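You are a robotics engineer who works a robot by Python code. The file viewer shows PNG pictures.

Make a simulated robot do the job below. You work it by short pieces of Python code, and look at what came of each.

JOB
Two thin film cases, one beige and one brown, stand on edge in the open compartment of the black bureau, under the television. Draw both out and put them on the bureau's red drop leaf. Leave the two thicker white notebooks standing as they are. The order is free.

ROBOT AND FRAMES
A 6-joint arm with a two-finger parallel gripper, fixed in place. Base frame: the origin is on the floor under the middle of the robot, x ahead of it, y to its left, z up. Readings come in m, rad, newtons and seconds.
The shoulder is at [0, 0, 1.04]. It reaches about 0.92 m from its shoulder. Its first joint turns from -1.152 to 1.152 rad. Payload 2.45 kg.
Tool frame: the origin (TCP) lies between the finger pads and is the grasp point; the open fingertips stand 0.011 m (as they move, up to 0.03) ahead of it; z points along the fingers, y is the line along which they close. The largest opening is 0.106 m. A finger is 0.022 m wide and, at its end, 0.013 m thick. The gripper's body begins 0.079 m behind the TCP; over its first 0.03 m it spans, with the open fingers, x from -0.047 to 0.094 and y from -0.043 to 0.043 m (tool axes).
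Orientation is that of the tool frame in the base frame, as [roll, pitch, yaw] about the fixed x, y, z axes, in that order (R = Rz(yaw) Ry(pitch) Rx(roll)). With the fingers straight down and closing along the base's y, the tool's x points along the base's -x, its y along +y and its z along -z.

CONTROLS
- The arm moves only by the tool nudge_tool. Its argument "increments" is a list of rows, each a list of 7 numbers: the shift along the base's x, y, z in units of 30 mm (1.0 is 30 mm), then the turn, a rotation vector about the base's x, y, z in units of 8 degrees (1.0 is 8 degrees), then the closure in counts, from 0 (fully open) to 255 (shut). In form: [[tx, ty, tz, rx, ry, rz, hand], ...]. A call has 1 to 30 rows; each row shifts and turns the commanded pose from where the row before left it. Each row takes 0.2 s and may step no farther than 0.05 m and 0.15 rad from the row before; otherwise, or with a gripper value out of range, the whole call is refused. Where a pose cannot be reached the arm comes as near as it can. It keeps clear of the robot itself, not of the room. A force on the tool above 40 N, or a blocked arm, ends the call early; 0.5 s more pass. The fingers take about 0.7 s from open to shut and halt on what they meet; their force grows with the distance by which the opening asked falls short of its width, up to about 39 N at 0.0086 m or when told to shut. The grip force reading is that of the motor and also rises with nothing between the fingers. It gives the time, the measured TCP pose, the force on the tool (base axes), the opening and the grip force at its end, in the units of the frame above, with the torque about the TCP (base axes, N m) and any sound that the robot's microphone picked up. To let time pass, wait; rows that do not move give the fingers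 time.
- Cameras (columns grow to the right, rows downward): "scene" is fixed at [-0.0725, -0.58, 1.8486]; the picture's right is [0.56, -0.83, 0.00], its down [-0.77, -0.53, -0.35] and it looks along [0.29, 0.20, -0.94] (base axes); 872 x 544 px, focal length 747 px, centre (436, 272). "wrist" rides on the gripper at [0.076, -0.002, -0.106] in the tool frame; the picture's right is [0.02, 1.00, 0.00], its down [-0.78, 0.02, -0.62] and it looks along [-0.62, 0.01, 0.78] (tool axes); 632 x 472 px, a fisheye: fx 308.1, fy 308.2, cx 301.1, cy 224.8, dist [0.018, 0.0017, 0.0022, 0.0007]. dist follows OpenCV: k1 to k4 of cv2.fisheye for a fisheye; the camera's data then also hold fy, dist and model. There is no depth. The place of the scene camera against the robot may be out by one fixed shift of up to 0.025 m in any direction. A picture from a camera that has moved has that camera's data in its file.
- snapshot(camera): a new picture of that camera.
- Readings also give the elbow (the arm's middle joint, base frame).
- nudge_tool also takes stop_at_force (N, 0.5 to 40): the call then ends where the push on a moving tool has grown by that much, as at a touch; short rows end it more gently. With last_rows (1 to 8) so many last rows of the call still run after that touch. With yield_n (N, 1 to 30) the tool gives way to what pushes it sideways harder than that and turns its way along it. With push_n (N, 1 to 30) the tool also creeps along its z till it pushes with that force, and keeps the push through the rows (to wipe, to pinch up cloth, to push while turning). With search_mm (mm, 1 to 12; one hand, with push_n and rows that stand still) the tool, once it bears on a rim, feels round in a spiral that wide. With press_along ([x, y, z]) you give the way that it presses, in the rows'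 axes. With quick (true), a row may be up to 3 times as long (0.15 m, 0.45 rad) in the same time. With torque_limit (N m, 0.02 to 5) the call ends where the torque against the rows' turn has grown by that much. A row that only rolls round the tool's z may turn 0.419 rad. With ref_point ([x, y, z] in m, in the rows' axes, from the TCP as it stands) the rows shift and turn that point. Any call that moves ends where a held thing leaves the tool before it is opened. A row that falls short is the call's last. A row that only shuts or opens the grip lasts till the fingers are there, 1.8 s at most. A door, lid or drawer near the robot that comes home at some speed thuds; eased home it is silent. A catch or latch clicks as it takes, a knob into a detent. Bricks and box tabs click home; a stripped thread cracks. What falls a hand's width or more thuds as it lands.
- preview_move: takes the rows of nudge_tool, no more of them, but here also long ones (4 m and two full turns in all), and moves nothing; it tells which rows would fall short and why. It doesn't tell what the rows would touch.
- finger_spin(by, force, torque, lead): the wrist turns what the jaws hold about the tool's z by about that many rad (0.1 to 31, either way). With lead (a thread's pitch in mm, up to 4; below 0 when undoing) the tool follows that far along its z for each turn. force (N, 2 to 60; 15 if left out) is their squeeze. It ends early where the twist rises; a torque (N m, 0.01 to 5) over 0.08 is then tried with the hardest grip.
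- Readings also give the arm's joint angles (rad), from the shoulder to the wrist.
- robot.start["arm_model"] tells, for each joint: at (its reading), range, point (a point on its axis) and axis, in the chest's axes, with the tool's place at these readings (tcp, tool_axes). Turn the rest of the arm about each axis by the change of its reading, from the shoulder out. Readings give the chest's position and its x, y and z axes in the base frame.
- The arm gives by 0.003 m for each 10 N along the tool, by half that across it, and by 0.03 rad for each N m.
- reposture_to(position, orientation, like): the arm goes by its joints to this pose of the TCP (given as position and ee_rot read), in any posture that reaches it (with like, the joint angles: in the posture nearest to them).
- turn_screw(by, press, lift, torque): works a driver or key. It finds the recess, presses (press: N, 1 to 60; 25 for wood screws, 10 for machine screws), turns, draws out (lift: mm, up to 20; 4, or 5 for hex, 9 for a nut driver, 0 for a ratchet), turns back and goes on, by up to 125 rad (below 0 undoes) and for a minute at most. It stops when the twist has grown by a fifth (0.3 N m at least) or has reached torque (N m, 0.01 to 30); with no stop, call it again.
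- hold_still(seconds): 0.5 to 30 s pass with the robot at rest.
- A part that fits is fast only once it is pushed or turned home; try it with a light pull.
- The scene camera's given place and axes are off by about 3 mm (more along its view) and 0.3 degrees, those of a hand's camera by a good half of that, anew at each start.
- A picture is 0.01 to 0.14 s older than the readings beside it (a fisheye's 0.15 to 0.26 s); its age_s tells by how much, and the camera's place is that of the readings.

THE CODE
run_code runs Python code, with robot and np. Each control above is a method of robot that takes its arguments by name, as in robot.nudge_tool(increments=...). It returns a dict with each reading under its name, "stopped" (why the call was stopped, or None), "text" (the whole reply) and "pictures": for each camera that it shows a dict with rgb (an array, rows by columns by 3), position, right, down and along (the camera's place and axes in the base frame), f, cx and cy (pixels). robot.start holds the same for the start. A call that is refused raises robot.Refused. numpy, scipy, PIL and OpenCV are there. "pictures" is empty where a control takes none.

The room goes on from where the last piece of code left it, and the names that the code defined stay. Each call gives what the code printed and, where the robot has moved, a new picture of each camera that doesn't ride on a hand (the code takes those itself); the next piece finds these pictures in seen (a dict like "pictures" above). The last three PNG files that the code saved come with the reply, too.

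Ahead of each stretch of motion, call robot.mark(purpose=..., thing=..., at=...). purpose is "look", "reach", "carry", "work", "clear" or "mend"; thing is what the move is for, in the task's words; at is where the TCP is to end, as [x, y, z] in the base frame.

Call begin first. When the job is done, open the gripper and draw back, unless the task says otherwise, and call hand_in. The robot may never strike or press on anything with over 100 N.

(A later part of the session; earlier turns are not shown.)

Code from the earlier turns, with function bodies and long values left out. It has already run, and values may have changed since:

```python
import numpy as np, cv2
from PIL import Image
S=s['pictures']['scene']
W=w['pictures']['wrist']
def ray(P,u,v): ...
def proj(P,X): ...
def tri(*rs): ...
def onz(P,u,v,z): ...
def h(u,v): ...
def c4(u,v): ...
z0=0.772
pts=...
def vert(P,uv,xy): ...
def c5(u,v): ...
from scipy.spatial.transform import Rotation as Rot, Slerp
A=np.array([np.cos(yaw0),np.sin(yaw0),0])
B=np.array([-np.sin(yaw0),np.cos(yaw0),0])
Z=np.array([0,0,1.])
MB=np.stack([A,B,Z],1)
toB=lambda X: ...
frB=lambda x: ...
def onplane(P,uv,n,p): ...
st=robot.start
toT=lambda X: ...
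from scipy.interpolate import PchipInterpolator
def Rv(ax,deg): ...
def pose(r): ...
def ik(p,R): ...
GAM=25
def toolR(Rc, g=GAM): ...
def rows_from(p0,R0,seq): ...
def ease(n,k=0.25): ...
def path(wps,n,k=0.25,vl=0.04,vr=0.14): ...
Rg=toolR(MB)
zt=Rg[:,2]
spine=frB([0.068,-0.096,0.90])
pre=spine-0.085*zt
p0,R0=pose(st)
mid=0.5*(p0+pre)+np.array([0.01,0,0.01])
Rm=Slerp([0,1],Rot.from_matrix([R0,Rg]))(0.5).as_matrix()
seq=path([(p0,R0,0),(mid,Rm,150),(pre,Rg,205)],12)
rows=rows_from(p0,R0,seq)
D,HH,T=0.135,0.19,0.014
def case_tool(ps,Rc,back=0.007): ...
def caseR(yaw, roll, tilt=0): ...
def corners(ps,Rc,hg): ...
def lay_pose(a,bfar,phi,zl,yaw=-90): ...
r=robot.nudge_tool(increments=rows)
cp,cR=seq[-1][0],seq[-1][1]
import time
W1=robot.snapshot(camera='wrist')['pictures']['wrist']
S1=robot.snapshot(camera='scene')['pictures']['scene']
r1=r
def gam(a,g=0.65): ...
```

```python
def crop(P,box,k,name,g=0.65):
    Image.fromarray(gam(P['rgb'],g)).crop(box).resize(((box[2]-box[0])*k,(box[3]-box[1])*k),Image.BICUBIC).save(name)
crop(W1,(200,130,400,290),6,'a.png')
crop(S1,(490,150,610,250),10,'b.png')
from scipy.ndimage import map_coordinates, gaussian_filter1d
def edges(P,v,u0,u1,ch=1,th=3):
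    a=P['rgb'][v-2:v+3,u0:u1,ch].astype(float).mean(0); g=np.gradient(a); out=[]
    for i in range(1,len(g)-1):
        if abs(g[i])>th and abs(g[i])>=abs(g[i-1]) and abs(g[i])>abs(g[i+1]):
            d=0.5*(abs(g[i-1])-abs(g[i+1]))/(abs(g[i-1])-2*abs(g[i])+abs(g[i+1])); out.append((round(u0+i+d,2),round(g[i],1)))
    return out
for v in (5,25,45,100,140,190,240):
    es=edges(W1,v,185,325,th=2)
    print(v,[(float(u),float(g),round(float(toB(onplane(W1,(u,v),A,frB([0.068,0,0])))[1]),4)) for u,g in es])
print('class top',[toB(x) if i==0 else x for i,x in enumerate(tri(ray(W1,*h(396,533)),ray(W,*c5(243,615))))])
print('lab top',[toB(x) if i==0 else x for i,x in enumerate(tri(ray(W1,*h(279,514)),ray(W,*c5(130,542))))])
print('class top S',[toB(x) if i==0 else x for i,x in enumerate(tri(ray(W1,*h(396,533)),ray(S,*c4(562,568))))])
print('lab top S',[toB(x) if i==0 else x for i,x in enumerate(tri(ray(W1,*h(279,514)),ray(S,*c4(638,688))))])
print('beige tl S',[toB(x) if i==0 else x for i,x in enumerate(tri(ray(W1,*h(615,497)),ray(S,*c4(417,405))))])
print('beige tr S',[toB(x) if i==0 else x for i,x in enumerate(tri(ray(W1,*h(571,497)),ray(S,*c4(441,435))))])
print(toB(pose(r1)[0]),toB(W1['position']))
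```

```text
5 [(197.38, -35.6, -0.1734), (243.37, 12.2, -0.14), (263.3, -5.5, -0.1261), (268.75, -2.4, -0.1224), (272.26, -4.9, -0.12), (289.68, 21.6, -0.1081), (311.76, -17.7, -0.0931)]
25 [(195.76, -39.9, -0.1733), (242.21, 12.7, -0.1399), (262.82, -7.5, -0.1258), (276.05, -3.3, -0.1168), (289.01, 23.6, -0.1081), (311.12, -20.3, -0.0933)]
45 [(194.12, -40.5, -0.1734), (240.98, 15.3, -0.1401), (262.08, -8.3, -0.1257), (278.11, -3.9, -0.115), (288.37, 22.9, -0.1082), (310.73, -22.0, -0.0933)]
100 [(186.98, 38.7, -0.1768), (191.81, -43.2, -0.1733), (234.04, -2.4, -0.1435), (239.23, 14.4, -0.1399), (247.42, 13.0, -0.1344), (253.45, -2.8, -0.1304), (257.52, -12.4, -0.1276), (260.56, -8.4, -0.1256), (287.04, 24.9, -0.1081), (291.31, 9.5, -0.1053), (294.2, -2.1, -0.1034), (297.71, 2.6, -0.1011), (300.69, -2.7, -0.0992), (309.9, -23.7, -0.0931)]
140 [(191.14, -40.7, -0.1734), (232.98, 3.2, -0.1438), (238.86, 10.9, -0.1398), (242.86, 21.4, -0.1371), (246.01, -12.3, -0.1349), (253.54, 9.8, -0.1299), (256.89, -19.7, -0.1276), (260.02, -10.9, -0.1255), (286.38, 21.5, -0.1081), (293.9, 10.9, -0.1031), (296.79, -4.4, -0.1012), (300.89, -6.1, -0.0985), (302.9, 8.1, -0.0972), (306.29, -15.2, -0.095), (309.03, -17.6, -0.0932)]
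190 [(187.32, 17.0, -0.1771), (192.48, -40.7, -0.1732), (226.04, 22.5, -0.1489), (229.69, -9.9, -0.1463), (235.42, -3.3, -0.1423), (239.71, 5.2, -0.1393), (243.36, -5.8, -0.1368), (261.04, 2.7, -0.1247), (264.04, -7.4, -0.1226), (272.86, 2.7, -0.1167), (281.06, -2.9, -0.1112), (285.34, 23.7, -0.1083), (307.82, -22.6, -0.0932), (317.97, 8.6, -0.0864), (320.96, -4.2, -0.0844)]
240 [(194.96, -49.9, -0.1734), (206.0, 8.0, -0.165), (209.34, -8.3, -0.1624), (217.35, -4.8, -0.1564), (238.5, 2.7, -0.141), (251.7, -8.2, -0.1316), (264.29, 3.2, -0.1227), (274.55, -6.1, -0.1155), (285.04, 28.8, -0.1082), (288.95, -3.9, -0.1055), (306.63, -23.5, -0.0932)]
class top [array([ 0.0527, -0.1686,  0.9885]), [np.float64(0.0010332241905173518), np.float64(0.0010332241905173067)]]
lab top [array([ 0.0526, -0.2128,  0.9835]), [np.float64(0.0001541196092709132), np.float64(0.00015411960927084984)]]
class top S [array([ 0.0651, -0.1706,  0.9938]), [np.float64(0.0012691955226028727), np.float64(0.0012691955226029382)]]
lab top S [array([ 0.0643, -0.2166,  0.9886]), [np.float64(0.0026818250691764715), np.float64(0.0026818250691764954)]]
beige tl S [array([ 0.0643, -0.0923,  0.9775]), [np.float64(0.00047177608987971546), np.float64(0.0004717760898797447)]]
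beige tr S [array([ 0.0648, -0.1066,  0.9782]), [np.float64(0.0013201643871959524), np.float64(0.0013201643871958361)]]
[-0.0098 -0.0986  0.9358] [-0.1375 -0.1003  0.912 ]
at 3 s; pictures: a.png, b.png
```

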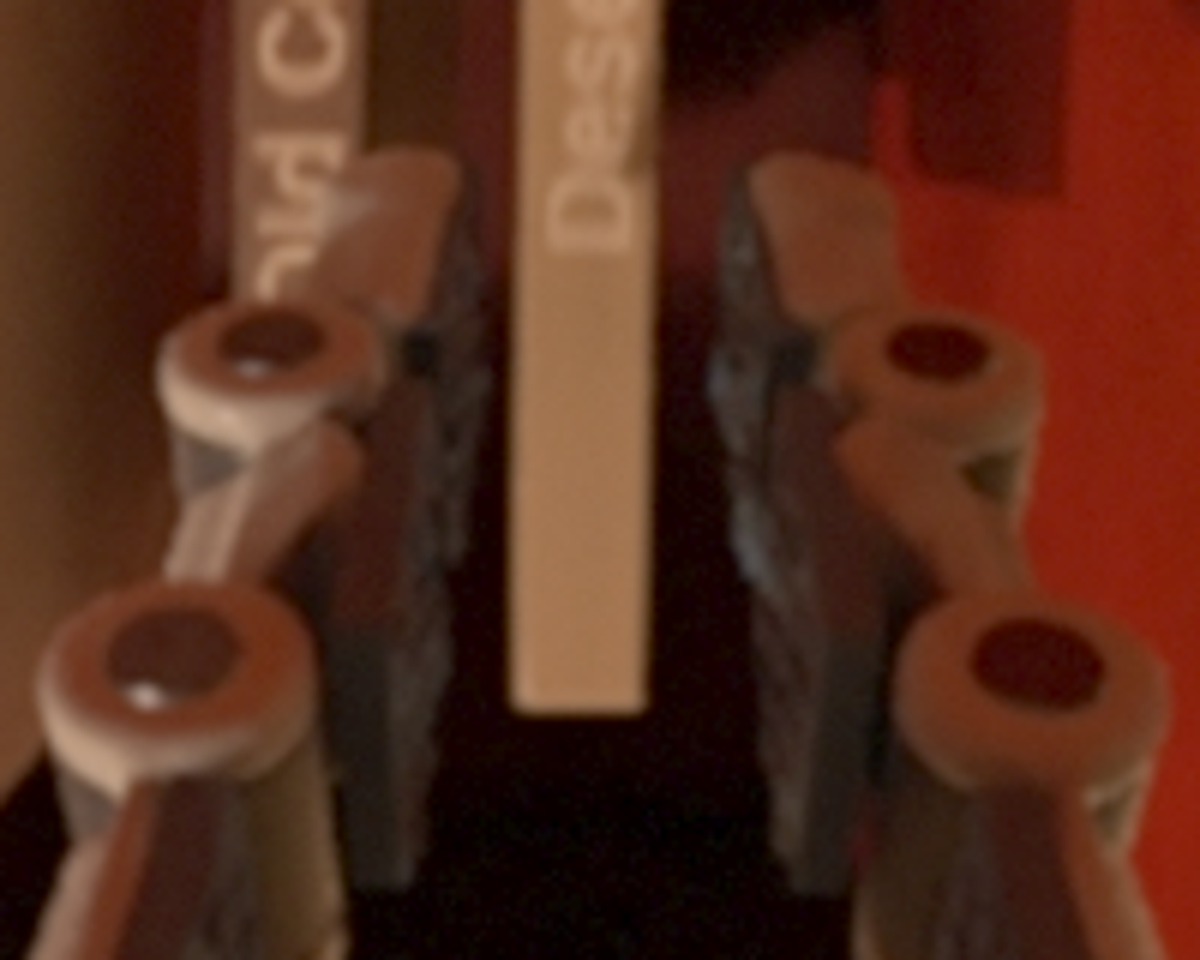

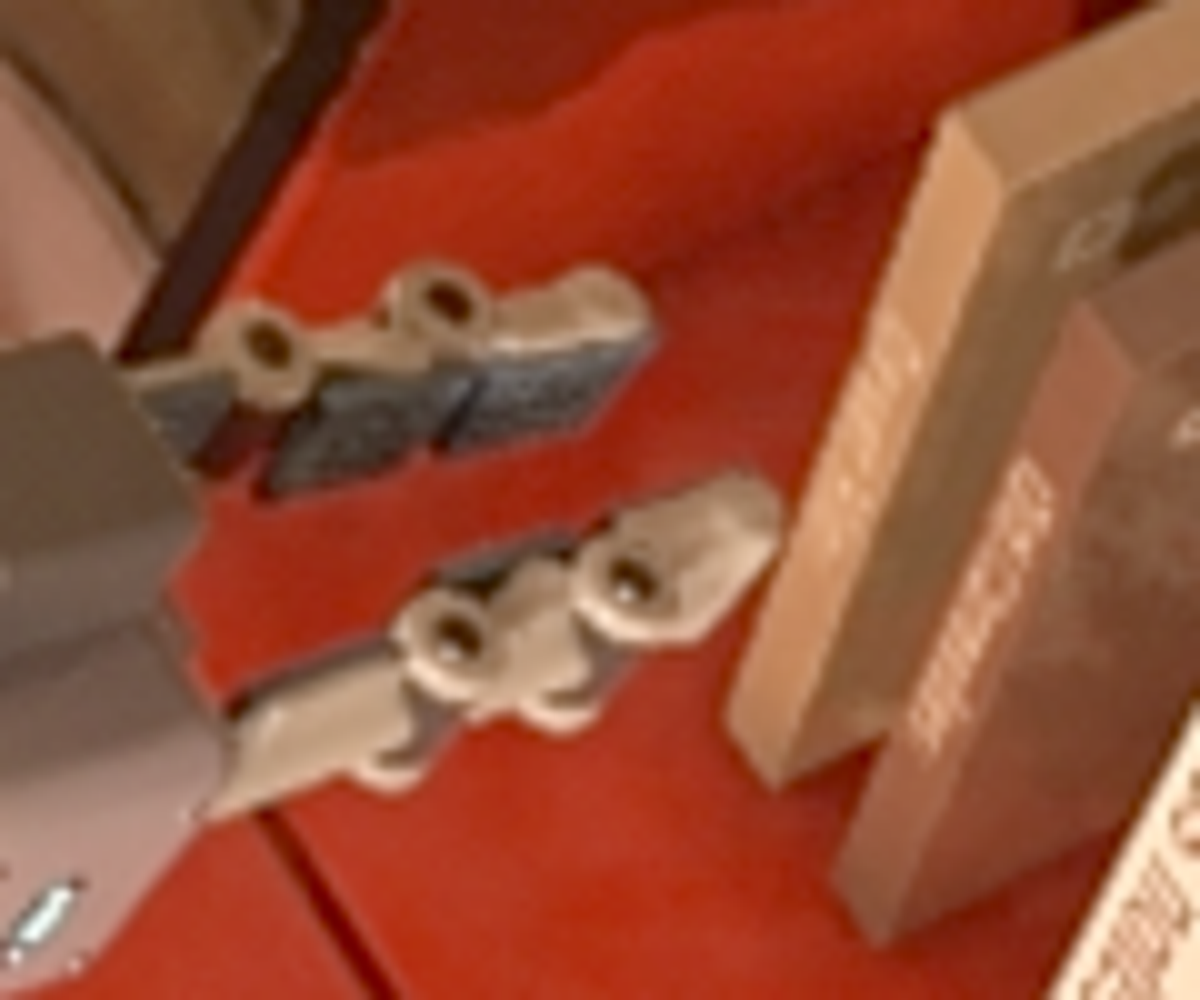

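```python
from scipy.optimize import least_squares
def cc(box,k): return lambda u,v:(box[0]+(u+.5)/k-.5,box[1]+(v+.5)/k-.5)
ca=cc((200,130),6); cb=cc((490,150),10); cg=cc((260,90),6); cg2=cc((380,160),5)
def adj(P,dp,dr):
    Q=dict(P); R=Rot.from_rotvec(dr).as_matrix(); Q['position']=np.array(P['position'])+dp
    for k in('right','down','along'): Q[k]=R@np.array(P[k])
    return Q
def adjW(P,R,x): return adj(P,R@x[6:9],R@x[9:12])
TP={'0':pose(st),'1':pose(r1)}; WP={'0':W,'1':W1}
obs={ # name: {cam:uv}
'leaf':{'S':c4(62,548),'0':c5(932,222)},
'labbot':{'S':c4(505,905),'0':c5(405,141)},
'labtop':{'S':c4(638,688),'0':c5(130,542),'1':h(279,514)},
'classtop':{'S':c4(562,568),'0':c5(243,615),'1':h(396,533)},
'beigetl':{'S':cb(951,110),'1':ca(648,716)},
'beigetr':{'S':cb(1004,190),'1':ca(512,715)},
'browntr':{'S':cb(1138,375),'0':c5(362,622)},
'browntl':{'S':cb(1080,300),'0':c5(398,630)},
'greybox':{'0':c5(48,335),'1':h(129,398)},
'blackbox':{'0':c5(163,288),'1':h(166,276)},
}
names=list(obs)
def cams(x):
    C={'S':adj(S,x[:3],x[3:6])}
    for k in WP: C[k]=adjW(WP[k],TP[k][1],x)
    return C
def res(x):
    C=cams(x); out=[x[:3]/0.015,x[3:6]/0.004,x[6:9]/0.002,x[9:12]/0.003]
    xk,yk,z1,z2,z1o=x[12:17]
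    out.append([(xk-0.013)/0.002])
    p,R=TP['1']; y=0.0103+yk
    for loc,c,uv in [((-xk,y,z1),'S',cb(447,303)),((-xk,-y,z1),'S',cb(630,577)),((-xk,y,z2),'S',cb(266,347)),((-xk,-y,z2),'S',cb(457,637)),
                     ((xk,y,z1),'1',ca(937,352)),((xk,-y,z1),'1',ca(272,342)),((xk,y,z2),'1',ca(1037,664)),((xk,-y,z2),'1',ca(175,657))]:
        out.append((proj(C[c],p+R@np.array(loc))[0]-uv)/0.5)
    p,R=TP['0']; y=0.0529+yk; z2o=z1o+z2-z1
    for loc,c,uv in [((xk,-y,z1o),'0',c5(525,177)),((xk,-y,z2o),'0',c5(367,418)),((xk,y,z1o),'0',cg2(444,297)),((xk,y,z2o),'0',cg2(635,600)),
                     ((xk,-y,z1o),'S',cg(787,772)),((xk,-y,z2o),'S',cg(778,701)),((xk,y,z2o),'S',cg(222,350))]:
        out.append((proj(C[c],p+R@np.array(loc))[0]-uv)/0.7)
    for i,n in enumerate(names):
        X=x[17+3*i:20+3*i]
        for c,uv in obs[n].items(): out.append((proj(C[c],X)[0]-uv)/0.6)
    return np.concatenate(out)
C0=cams(np.zeros(12))
x0=np.r_[np.zeros(12),0.013,0.012,0,-0.03,-0.02,np.concatenate([tri(*[ray(C0[c],*uv) for c,uv in obs[n].items()])[0] for n in names])]
sol=least_squares(res,x0,loss='soft_l1',x_scale=0.003); X=sol.x
print(X[:17]); print(np.round(sol.fun,1))
for i,n in enumerate(names): print(n,toB(X[17+3*i:20+3*i]))
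```

```text
[ 0.0007  0.0106 -0.0255 -0.0001  0.0005 -0.0028 -0.002   0.0004 -0.0019
 -0.0004  0.0026  0.0011  0.0135  0.0113 -0.0084 -0.0394 -0.0235]
[ 0.   0.7 -1.7 -0.   0.1 -0.7 -1.   0.2 -1.  -0.1  0.9  0.4  0.3  0.5
  1.6 -1.1 -0.7  1.7  2.  -1.3 -2.3  4.2 -2.7 -2.2 -3.1  1.3  1.5  0.2
 -0.2 -1.8  0.5  0.8 -0.6 -1.4  1.4 -4.6  0.6 -0.2 -0.5 -0.4 -0.4  0.3
  1.  -0.  -1.3 -0.4 -0.9 -0.2  0.9  0.3  1.   0.2  0.3 -0.3 -0.7  0.6
  0.2  0.  -0.4  1.1  0.2 -0.8  0.1  0.   0.   0.   0.   0.6  1.6  0.5
  0.2 -0.  -1.6 -0.5 -0.9  0.   0.1  0.   0.   0.7  3.9 -1.  -0.1  0.1
  0.2 -0.1 -0. ]
leaf [-0.016  -0.0067  0.7879]
labbot [ 0.0519 -0.2125  0.787 ]
labtop [ 0.0511 -0.2115  0.9853]
classtop [ 0.0513 -0.1673  0.9902]
beigetl [ 0.0507 -0.0927  0.9758]
beigetr [ 0.05   -0.1071  0.9757]
browntr [ 0.0514 -0.135   0.9761]
browntl [ 0.0507 -0.1232  0.9746]
greybox [ 0.0448 -0.2716  0.9416]
blackbox [ 0.0501 -0.2533  0.8988]
at 3 s; pictures: none, as the robot has not moved
```

```python
def step(dps,hd,**kw):
    return robot.nudge_tool(increments=[[*map(float,np.array(d)/0.03),0,0,0,float(h_)] for d,h_ in zip(dps,hd)],**kw)
def look():
    time.sleep(0.35)
    return robot.snapshot(camera='wrist')['pictures']['wrist'],robot.snapshot(camera='scene')['pictures']['scene']
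robot.mark(purpose='reach',thing='beige film case',at=[float(x) for x in pose(r1)[0]+0.060*zt])
r2=step([zt*0.011,zt*0.011,zt*0.006],[205]*3); print(r2['text'])
W2,S2=look()
print(toB(pose(r2)[0]),toB(W2['position']))
crop(W2,(200,130,400,290),6,'a.png'); crop(S2,(500,140,620,240),10,'b.png')
W2c=adjW(W2,pose(r2)[1],X)
for v in (25,45,100,140,165,190,225):
    es=edges(W2,v,215,335,th=5)
    print(v,[(float(u),float(g),round(float(toB(onplane(W2c,(u,v),A,frB([0.051,0,0])))[1]),4)) for u,g in es])
```

```text
time: 4.3
position: [0.3927, -0.452, 0.9249]
ee_rot: [-3.14, 1.135, 2.672]
contact_force: [0.0, 0.4, -0.2]
wrist_torque: [0.0, 0.03, 0.0]
grip_width: 0.0203
grasp_force: 0.0
joint angles: [1.042, 0.681, 0.0, 2.716, 0.86, 0.702, -0.99]
elbow: [0.0991, -0.1682, 1.2838]
joints allow a turn about the tool's z of: [4.014, -1.92]
chest position: [0.0002, -0.0004, 1.0399]
chest axes: [[1.0, 0.0, 0.0], [0.0, 1.0, 0.0], [0.0, 0.0, 1.0]]
[ 0.0164 -0.098   0.9249] [-0.1126 -0.0982  0.9013]
25 [(233.72, 12.0, -0.1348), (257.39, -7.6, -0.1217), (286.89, 26.0, -0.1056), (312.23, -19.9, -0.092)]
45 [(232.75, 13.9, -0.1347), (256.19, -8.5, -0.1218), (286.2, 23.6, -0.1057), (311.71, -20.8, -0.0921)]
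100 [(230.74, 14.2, -0.1347), (240.17, 10.2, -0.1295), (245.98, -10.7, -0.1264), (250.52, -9.2, -0.1239), (254.78, -10.3, -0.1216), (285.12, 20.2, -0.1055), (289.88, 7.1, -0.103), (292.58, -5.2, -0.1016), (310.88, -21.6, -0.092)]
140 [(230.1, 12.0, -0.1347), (238.08, 22.8, -0.1303), (241.36, -16.4, -0.1285), (247.52, 13.0, -0.1252), (251.0, -19.6, -0.1233), (253.5, -9.8, -0.1219), (283.99, 8.6, -0.1057), (310.11, -8.4, -0.0919)]
165 [(229.88, 9.5, -0.1348), (250.28, 17.0, -0.1236), (254.18, -6.5, -0.1215), (258.83, -5.1, -0.119)]
190 [(225.37, 21.9, -0.1375), (228.83, -10.8, -0.1355), (242.59, -5.2, -0.1279), (280.17, -5.1, -0.1074), (283.6, 21.7, -0.1056), (288.46, 6.7, -0.103), (304.95, -9.3, -0.0941), (308.92, -20.0, -0.092), (319.26, 6.5, -0.0864)]
225 [(225.97, 18.7, -0.1377), (232.8, 6.0, -0.1338), (236.03, -13.4, -0.1319), (243.04, -5.6, -0.128), (283.14, 24.3, -0.1057), (307.8, -22.5, -0.0921), (324.15, 10.1, -0.0831), (327.95, -6.4, -0.081)]
at 4 s; pictures: scene, a.png, b.png
```

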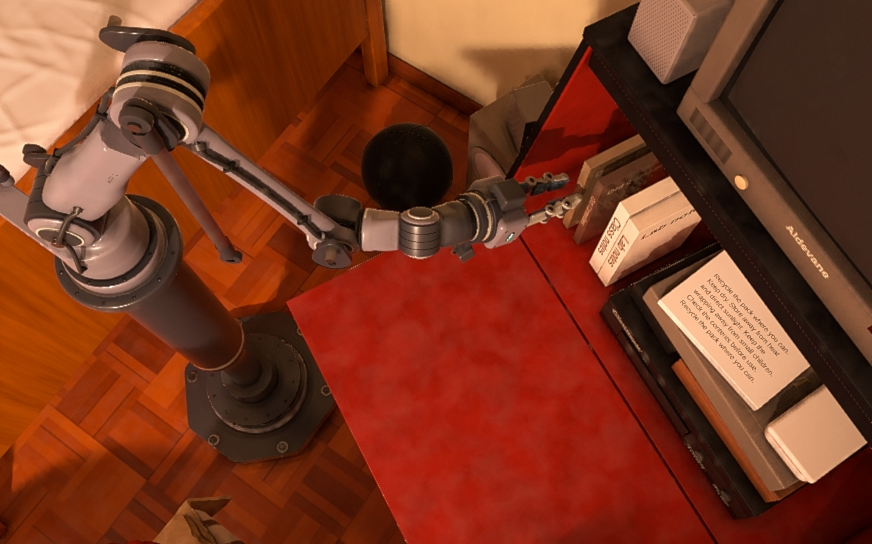

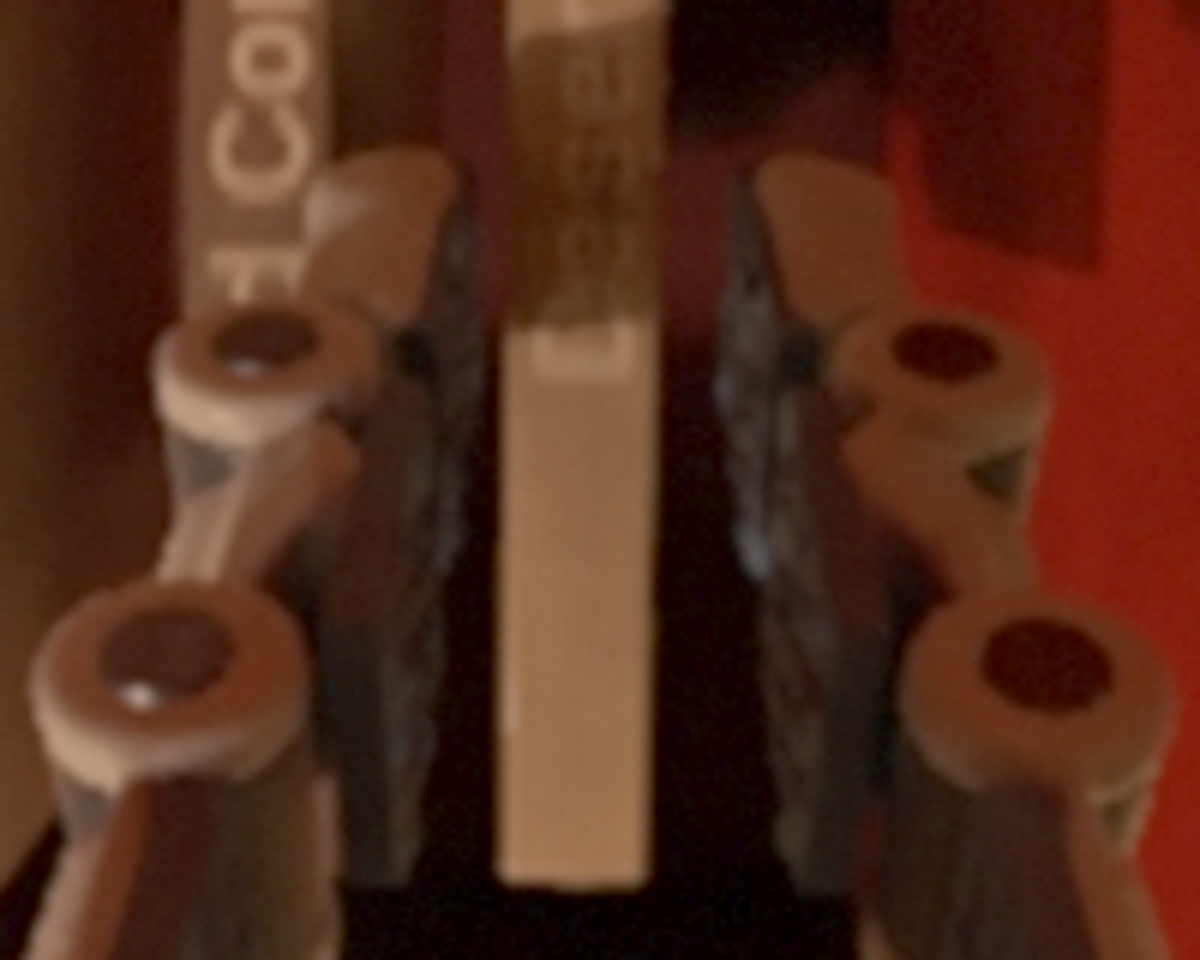

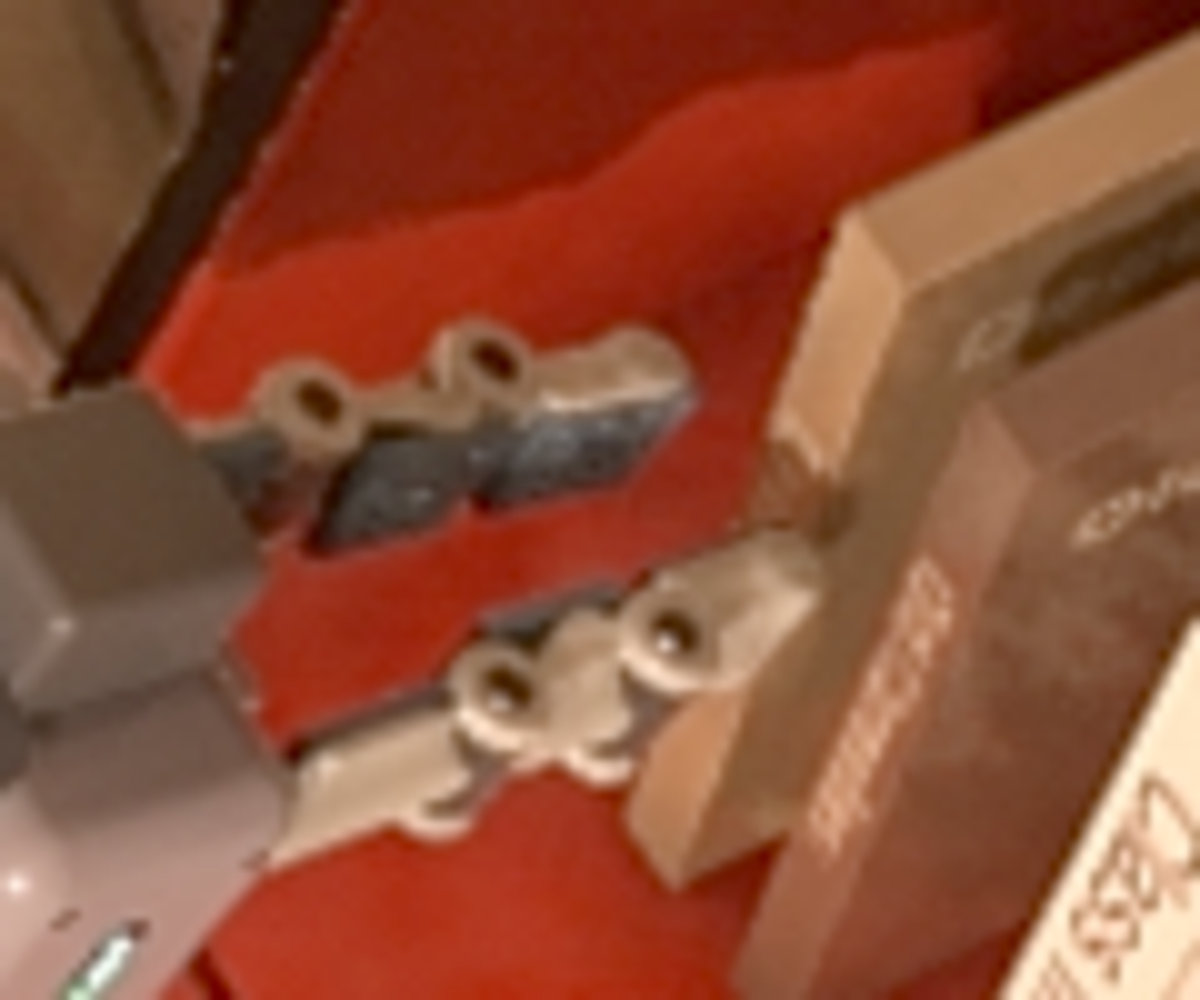

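```python
cb2=cc((500,140),10)
TP['2']=pose(r2); WP['2']=W2
obs['beigetl']['2']=ca(650,888); obs['beigetr']['2']=ca(499,887)
for k in WP: print(k,(WP[k]['position']-TP[k][0])@TP[k][1])
CAMT=np.array([0.076,-0.002,-0.106])
def camtool(P):  # tool pose implied by the camera's data
    M=np.stack([W['right'],W['down'],W['along']],1); Mt=TP['0'][1].T@M
    R=np.stack([P['right'],P['down'],P['along']],1)@Mt.T
    return R
off=np.mean([(WP[k]['position']-TP[k][0])@TP[k][1] for k in WP],0); print(off)
keys=list(WP)
def unpack(x):
    C={'S':adj(S,x[:3],x[3:6])}; Tt={}
    for i,k in enumerate(keys):
        p,R=TP[k]; d=x[20+6*i:23+6*i]; e=x[23+6*i:26+6*i]
        pm=0.5*(p+WP[k]['position']-R@off)+d; Rm=Rot.from_rotvec(e).as_matrix()@R
        Q=adj(WP[k],0,R@x[9:12]+e); Q['position']=pm+Rm@(off+x[6:9]); C[k]=Q; Tt[k]=(pm,Rm)
    return C,Tt
KN={'1':[((-1,1,1),'S',cb(447,303)),((-1,-1,1),'S',cb(630,577)),((-1,1,2),'S',cb(266,347)),((-1,-1,2),'S',cb(457,637)),((1,1,1),'1',ca(937,352)),((1,-1,1),'1',ca(272,342)),((1,1,2),'1',ca(1037,664)),((1,-1,2),'1',ca(175,657))],
'2':[((-1,1,1),'S',cb2(492,361)),((-1,-1,1),'S',cb2(676,630)),((-1,1,2),'S',cb2(319,402)),((-1,-1,2),'S',cb2(510,688)),((1,1,1),'2',ca(946,352)),((1,-1,1),'2',ca(265,343)),((1,1,2),'2',ca(1046,666)),((1,-1,2),'2',ca(167,657))],
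'0':[((1,-1,1),'0',c5(525,177)),((1,-1,2),'0',c5(367,418)),((1,1,1),'0',cg2(444,297)),((1,1,2),'0',cg2(635,600)),((1,-1,1),'S',cg(787,772)),((1,-1,2),'S',cg(778,701)),((1,1,2),'S',cg(222,350))]}
n0=20+6*len(keys)
def res(x):
    C,Tt=unpack(x); out=[x[:3]/0.015,x[3:6]/0.004,x[6:9]/0.002,x[9:12]/0.003]
    xk,y1,y2,z1,L,z1o,w1,w2=x[12:20]
    out.append([(xk-0.014)/0.003,(w1-0.0206)/0.001,(w2-0.0206)/0.001])
    out.append(x[20:n0]/np.tile([.0005]*3+[.0015]*3,len(keys)))
    for k,lst in KN.items():
        p,R=Tt[k]; hw={'0':0.0529,'1':w1/2,'2':w2/2}[k]; zz=z1o if k=='0' else z1
        for (sx,sy,j),c,uv in lst:
            loc=np.array([sx*xk,sy*(hw+(y1 if j==1 else y2)),zz-(0 if j==1 else L)])
            out.append((proj(C[c],p+R@loc)[0]-uv)/0.5)
    for i,n in enumerate(names):
        for c,uv in obs[n].items(): out.append((proj(C[c],x[n0+3*i:n0+3+3*i])[0]-uv)/0.6)
    return np.concatenate(out)
x0=np.r_[X[:12],0.0135,0.011,0.011,-0.008,0.031,-0.0235,0.0206,0.0206,np.zeros(6*len(keys)),X[17:]]
sol=least_squares(res,x0,loss='soft_l1',x_scale=0.003); X2=sol.x
print(X2[:20]); print(np.round(sol.fun,1))
for i,n in enumerate(names): print(n,toB(X2[n0+3*i:n0+3+3*i]))
C,Tt=unpack(X2); print(toB(Tt['1'][0]),toB(Tt['2'][0]))
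```

```text
0 [ 0.0787 -0.0011 -0.1066]
1 [ 0.0755 -0.0019 -0.1057]
2 [ 0.0759  0.     -0.107 ]
[ 0.0767 -0.001  -0.1065]
[-0.0026  0.0028 -0.0152  0.003   0.0001 -0.0004 -0.0003 -0.0002 -0.0023
 -0.0011 -0.0003  0.0024  0.012   0.0125  0.0132 -0.0036  0.0319 -0.0222
  0.0201  0.0209]
[-0.2  0.2 -1.   0.7  0.  -0.1 -0.1 -0.1 -1.2 -0.4 -0.1  0.8 -0.7 -0.5
  0.3  0.2  0.2  0.2 -0.4 -0.1  0.3  0.8  0.2 -1.1  0.2  0.2 -0.1 -1.4
 -0.3  0.8 -0.1 -0.2  0.2  0.7  1.5 -0.2  0.4  0.8  1.  -0.3 -0.3 -0.3
 -1.  -1.7 -0.9 -1.  -0.2 -2.3 -1.5  0.2 -0.4 -0.2 -0.5 -0.2 -0.4 -0.6
 -1.   1.9  1.4  2.1  0.5  1.5  1.6  1.1  0.1  0.  -0.2 -0.2 -0.1 -0.2
  0.3 -0.2  0.2  0.  -0.4  0.7 -0.  -0.4  0.4 -0.  -1.1 -0.4 -0.8 -0.2
  1.   0.3  1.  -0.   0.9 -0.7 -0.3  1.4  0.  -0.2 -0.2  0.9  0.9 -0.9
 -0.1 -0.4 -0.8 -0.5 -0.7  0.1  0.4  0.6  0.9 -0.1 -0.5  0.5  0.6 -0.
 -1.1 -0.4 -0.7  0.   0.5  0.2  0.3  0.7  2.1 -0.9 -0.1 -0.4 -0.8  0.4
  0.1]
leaf [-0.0139 -0.0068  0.7873]
labbot [ 0.0557 -0.2145  0.7848]
labtop [ 0.055  -0.2143  0.9852]
classtop [ 0.0552 -0.1693  0.9904]
beigetl [ 0.0549 -0.0926  0.9756]
beigetr [ 0.0544 -0.1075  0.9756]
browntr [ 0.0554 -0.1366  0.9756]
browntl [ 0.0548 -0.1246  0.9741]
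greybox [ 0.0469 -0.2748  0.94  ]
blackbox [ 0.0545 -0.2575  0.8963]
[-0.0089 -0.0988  0.9356] [ 0.0158 -0.0979  0.9258]
at 4 s; pictures: none, as the robot has not moved
```

```python
r3=step([zt*0.007+B*0.0004,zt*0.009,zt*0.009,zt*0.007],[205]*4); print(r3['text'])
W3,S3=look()
print(toB(pose(r3)[0]),toB(W3['position']))
crop(W3,(200,100,400,290),6,'a.png'); crop(S3,(520,130,640,250),9,'b.png')
for v in (25,45,100,130):
    print(v,[(float(u),float(g)) for u,g in edges(W3,v,200,335,th=5)])
```

```text
time: 5.6
position: [0.4184, -0.4636, 0.9099]
ee_rot: [-3.14, 1.135, 2.672]
contact_force: [-0.4, -0.4, 0.1]
wrist_torque: [-0.03, 0.01, -0.04]
grip_width: 0.0203
grasp_force: 0.1
joint angles: [1.004, 0.759, 0.0, 2.697, 0.829, 0.672, -0.949]
elbow: [0.1141, -0.1814, 1.2673]
joints allow a turn about the tool's z of: [3.84, -1.92]
chest position: [0.0002, -0.0004, 1.0399]
chest axes: [[1.0, 0.0, 0.0], [0.0, 1.0, 0.0], [0.0, 0.0, 1.0]]
[ 0.0446 -0.0966  0.9099] [-0.0844 -0.0969  0.8864]
25 [(218.49, 11.6), (245.66, -6.8), (282.15, 24.8), (312.39, -18.1)]
45 [(217.2, 12.1), (244.86, -7.2), (281.66, 24.9), (312.01, -18.1)]
100 [(214.97, 15.3), (219.35, 12.4), (222.26, -10.2), (224.95, 10.0), (239.08, -12.7), (242.96, -10.2), (280.11, 22.6), (290.95, 8.3), (305.9, -7.3), (310.9, -21.3)]
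130 [(214.34, 14.0), (224.14, 18.5), (227.04, -5.8), (229.66, 9.9), (232.28, -9.9), (234.98, 5.4), (238.42, -16.8), (242.97, -10.1), (279.77, 22.2), (285.64, 12.3), (288.65, -9.4), (294.55, 7.9), (297.94, -9.8), (310.12, -21.1)]
at 6 s; pictures: scene, a.png, b.png
```

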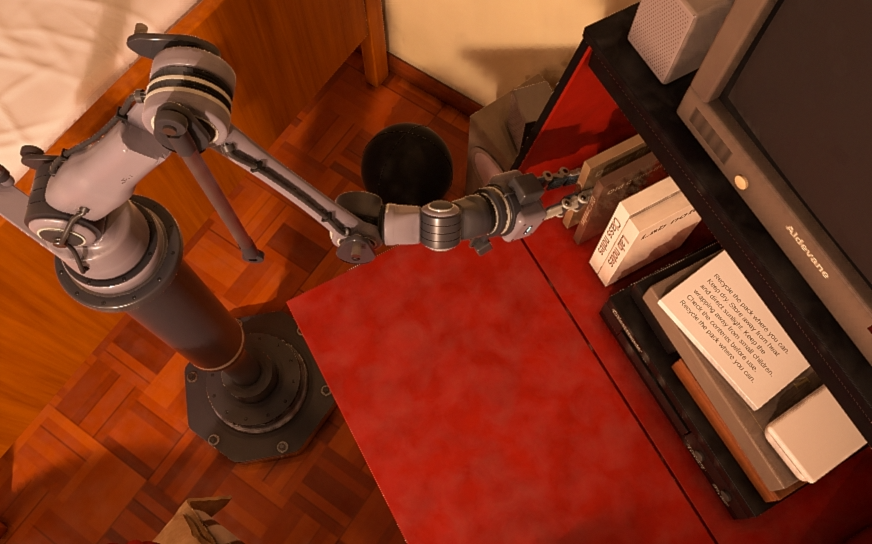

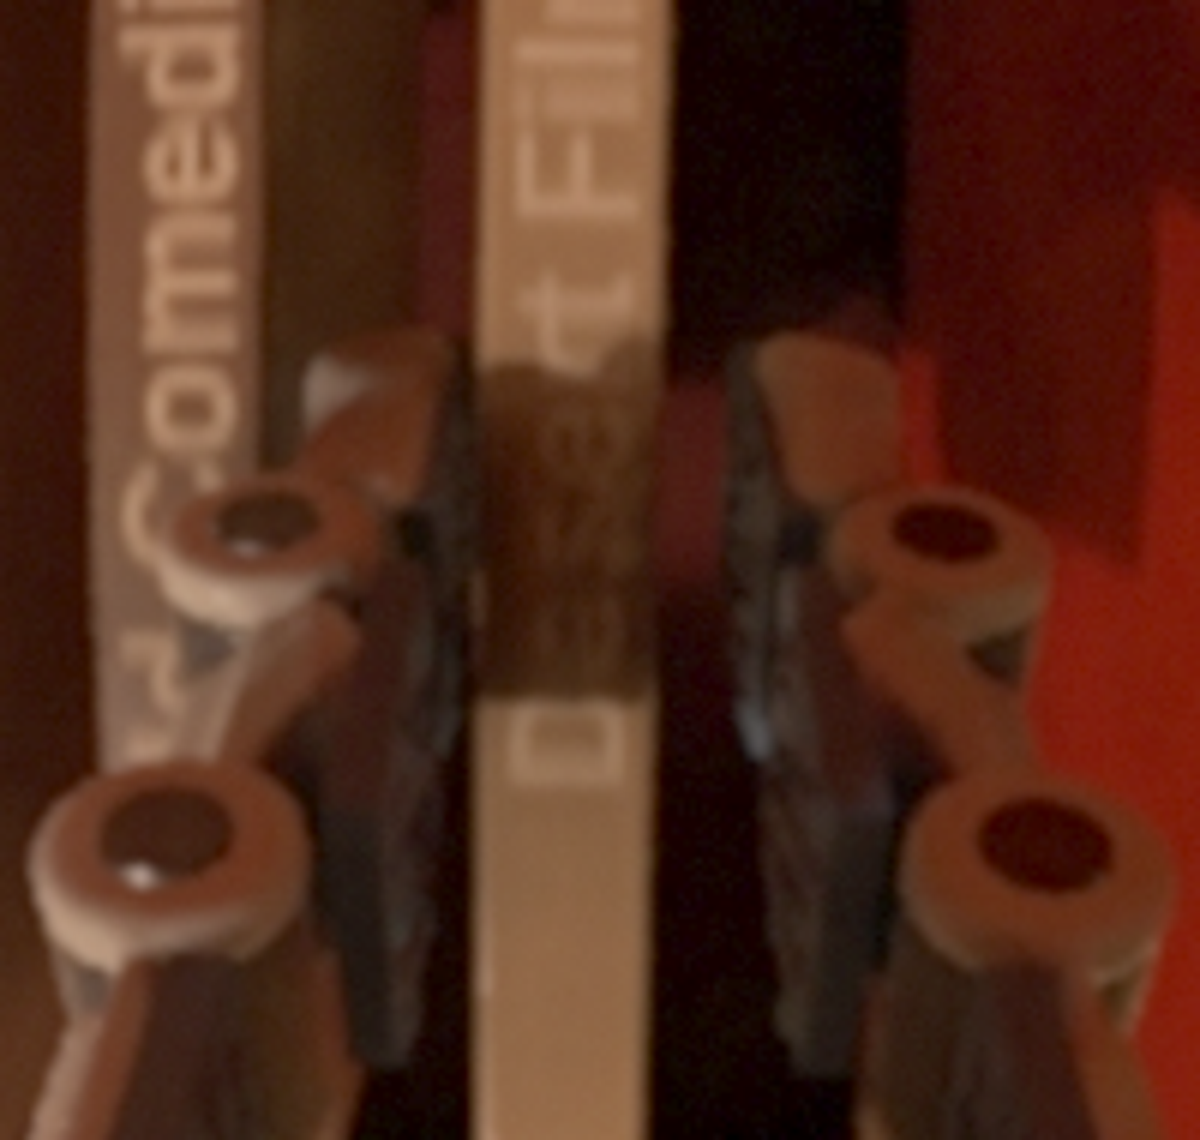

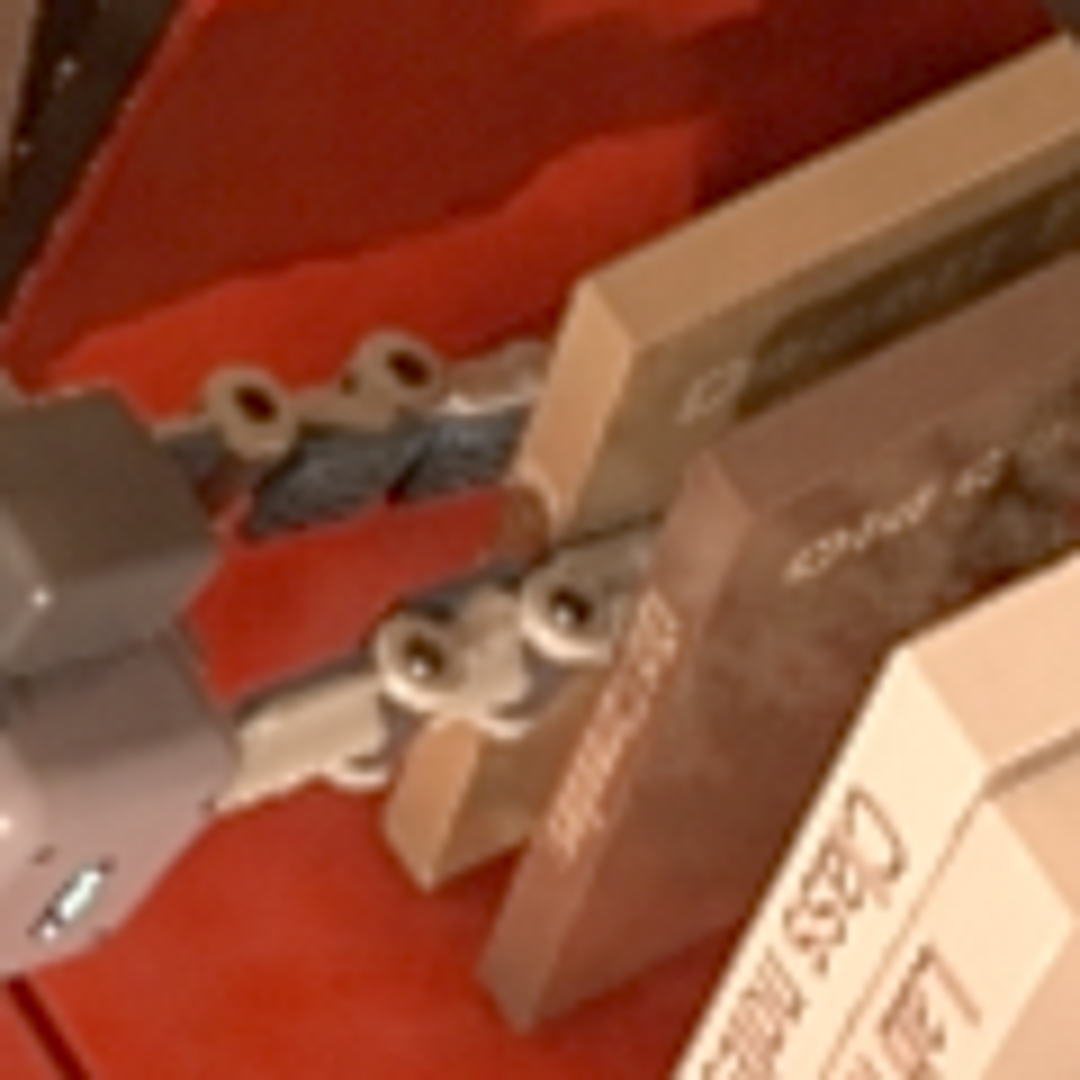

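```python
r4=step([-B*0.001,-B*0.001,0*B,0*B],[218,232,245,245]); print(r4['text'])
W4,S4=look()
print(toB(pose(r4)[0]),toB(W4['position']))
crop(W4,(200,0,400,330),4,'a.png'); crop(S4,(520,130,640,250),9,'b.png')
for v in (25,45,100,130):
    print(v,[(float(u),float(g)) for u,g in edges(W4,v,200,335,th=5)])
```

```text
time: 6.6
position: [0.417, -0.466, 0.9121]
ee_rot: [-3.139, 1.136, 2.67]
contact_force: [0.2, 0.7, 0.1]
mean force: [-0.04, -0.05, 0.12]
wrist_torque: [-0.01, -0.03, 0.04]
grip_width: 0.014
grasp_force: 38.2
joint angles: [1.009, 0.759, 0.0, 2.691, 0.833, 0.677, -0.955]
elbow: [0.1175, -0.1817, 1.2644]
joints allow a turn about the tool's z of: [3.84, -1.92]
chest position: [0.0002, -0.0004, 1.0399]
chest axes: [[1.0, 0.0, 0.0], [0.0, 1.0, 0.0], [0.0, 0.0, 1.0]]
[ 0.0444 -0.0994  0.9121] [-0.084  -0.0996  0.8869]
25 [(221.47, 12.8), (249.18, -8.2), (286.66, 23.3), (316.73, -20.7)]
45 [(220.4, 14.0), (248.72, -7.9), (286.16, 24.1), (316.54, -20.7)]
100 [(218.24, 12.8), (222.5, 14.0), (225.4, -10.2), (228.02, 12.1), (242.78, -13.8), (246.85, -9.1), (285.38, 22.3), (296.6, 9.4), (311.94, -6.3), (316.47, -19.6)]
130 [(217.84, 14.1), (227.45, 19.4), (230.86, -6.2), (233.15, 11.6), (236.04, -11.7), (238.73, 5.7), (242.0, -18.7), (245.88, -9.6), (285.1, 21.6), (291.0, 14.8), (294.39, -10.1), (300.21, 11.5), (303.29, -11.1), (316.21, -20.1)]
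at 7 s; pictures: scene, a.png, b.png
```

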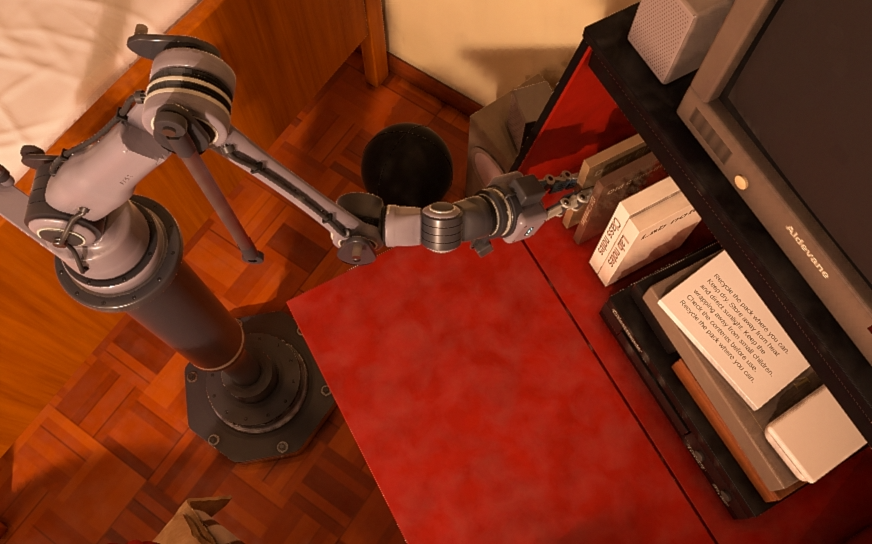

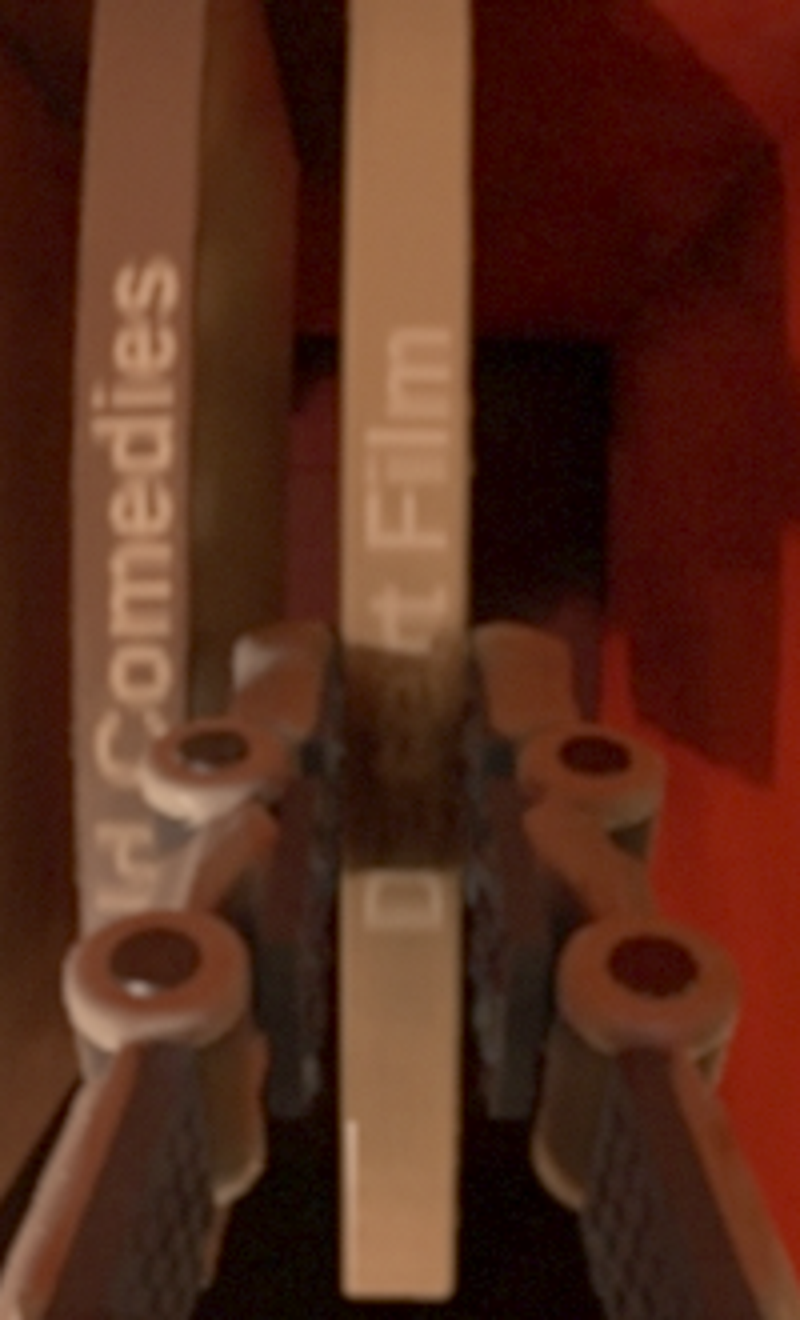

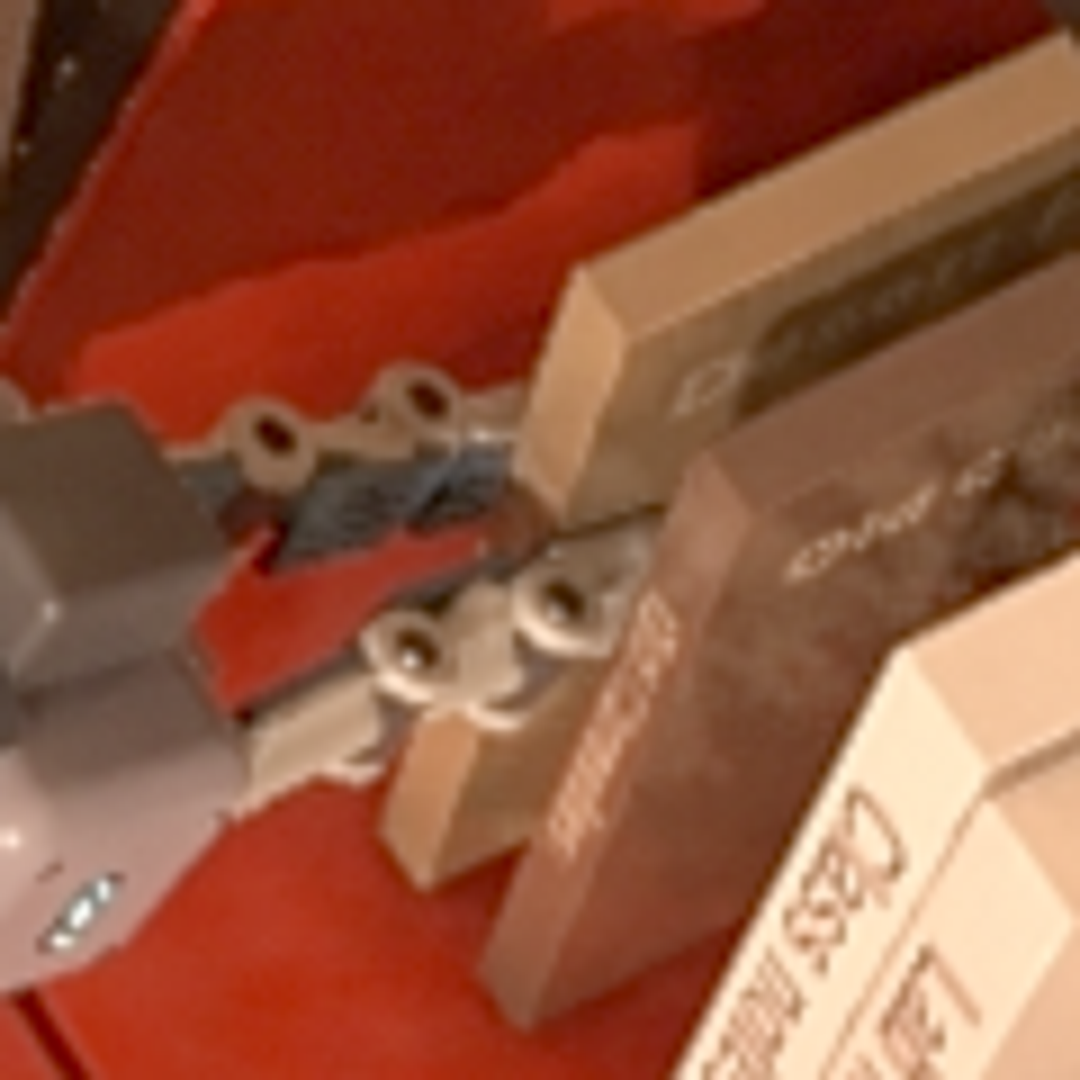

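```python
Sc=C['S']; zl=0.786
cw=cc((200,0),4)
W4c=adjW(W4,pose(r4)[1],X2)
print('brown rear bottom',toB(onz(W4c,*cw(298,160),zl)))
print('brown rear top',toB(onz(C['0'],*c5(412,785),0.9755)),toB(onz(C['0'],*c5(383,775),0.9755)))
print('tri',toB(tri(ray(C['0'],*c5(412,785)),(frB([0,-0.124,0.9755]),A))[0]))
for k,v in pts.items(): print(k,toB(onz(Sc,*v,zl)))
print('player',toB(onz(Sc,*h(1200,628),zl)))
for k,uv,b in [('wall top inner',h(1180,95),-0.021),('under top',h(1177,128),-0.021)]:
    print(k,toB(onplane(Sc,uv,B,frB([0,b,0]))))
print('spine top',toB(onplane(W4c,cw(398,1302),A,frB([0.056,0,0]))),toB(onz(W4c,*cw(398,1302),0.9756)))
```

```text
brown rear bottom [ 0.1851 -0.1223  0.786 ]
brown rear top [ 0.1858 -0.1241  0.9755] [ 0.1879 -0.1364  0.9755]
tri [ 0.1857 -0.124   0.9755]
leaf hinge L [-0.014  -0.0073  0.786 ]
hinge far [-0.0149 -0.5847  0.786 ]
leaf front L [-0.3709 -0.0085  0.786 ]
leaf front far [-0.3731 -0.3888  0.786 ]
wall inner front [-0.0105 -0.0191  0.786 ]
wall inner back [ 0.1317 -0.023   0.786 ]
beige bl [ 0.0535 -0.095   0.786 ]
beige br [ 0.0548 -0.1072  0.786 ]
brown bl [ 0.0536 -0.1256  0.786 ]
brown br [ 0.055  -0.1376  0.786 ]
class bl [ 0.0533 -0.1702  0.786 ]
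lab br [ 0.056 -0.214  0.786]
lab back [ 0.1895 -0.2137  0.786 ]
player [ 0.0242 -0.2461  0.786 ]
wall top inner [ 0.0792 -0.021   1.1093]
under top [ 0.085  -0.021   1.0742]
spine top [ 0.056  -0.0977  0.9774] [ 0.0531 -0.0977  0.9756]
at 7 s; pictures: none, as the robot has not moved
```

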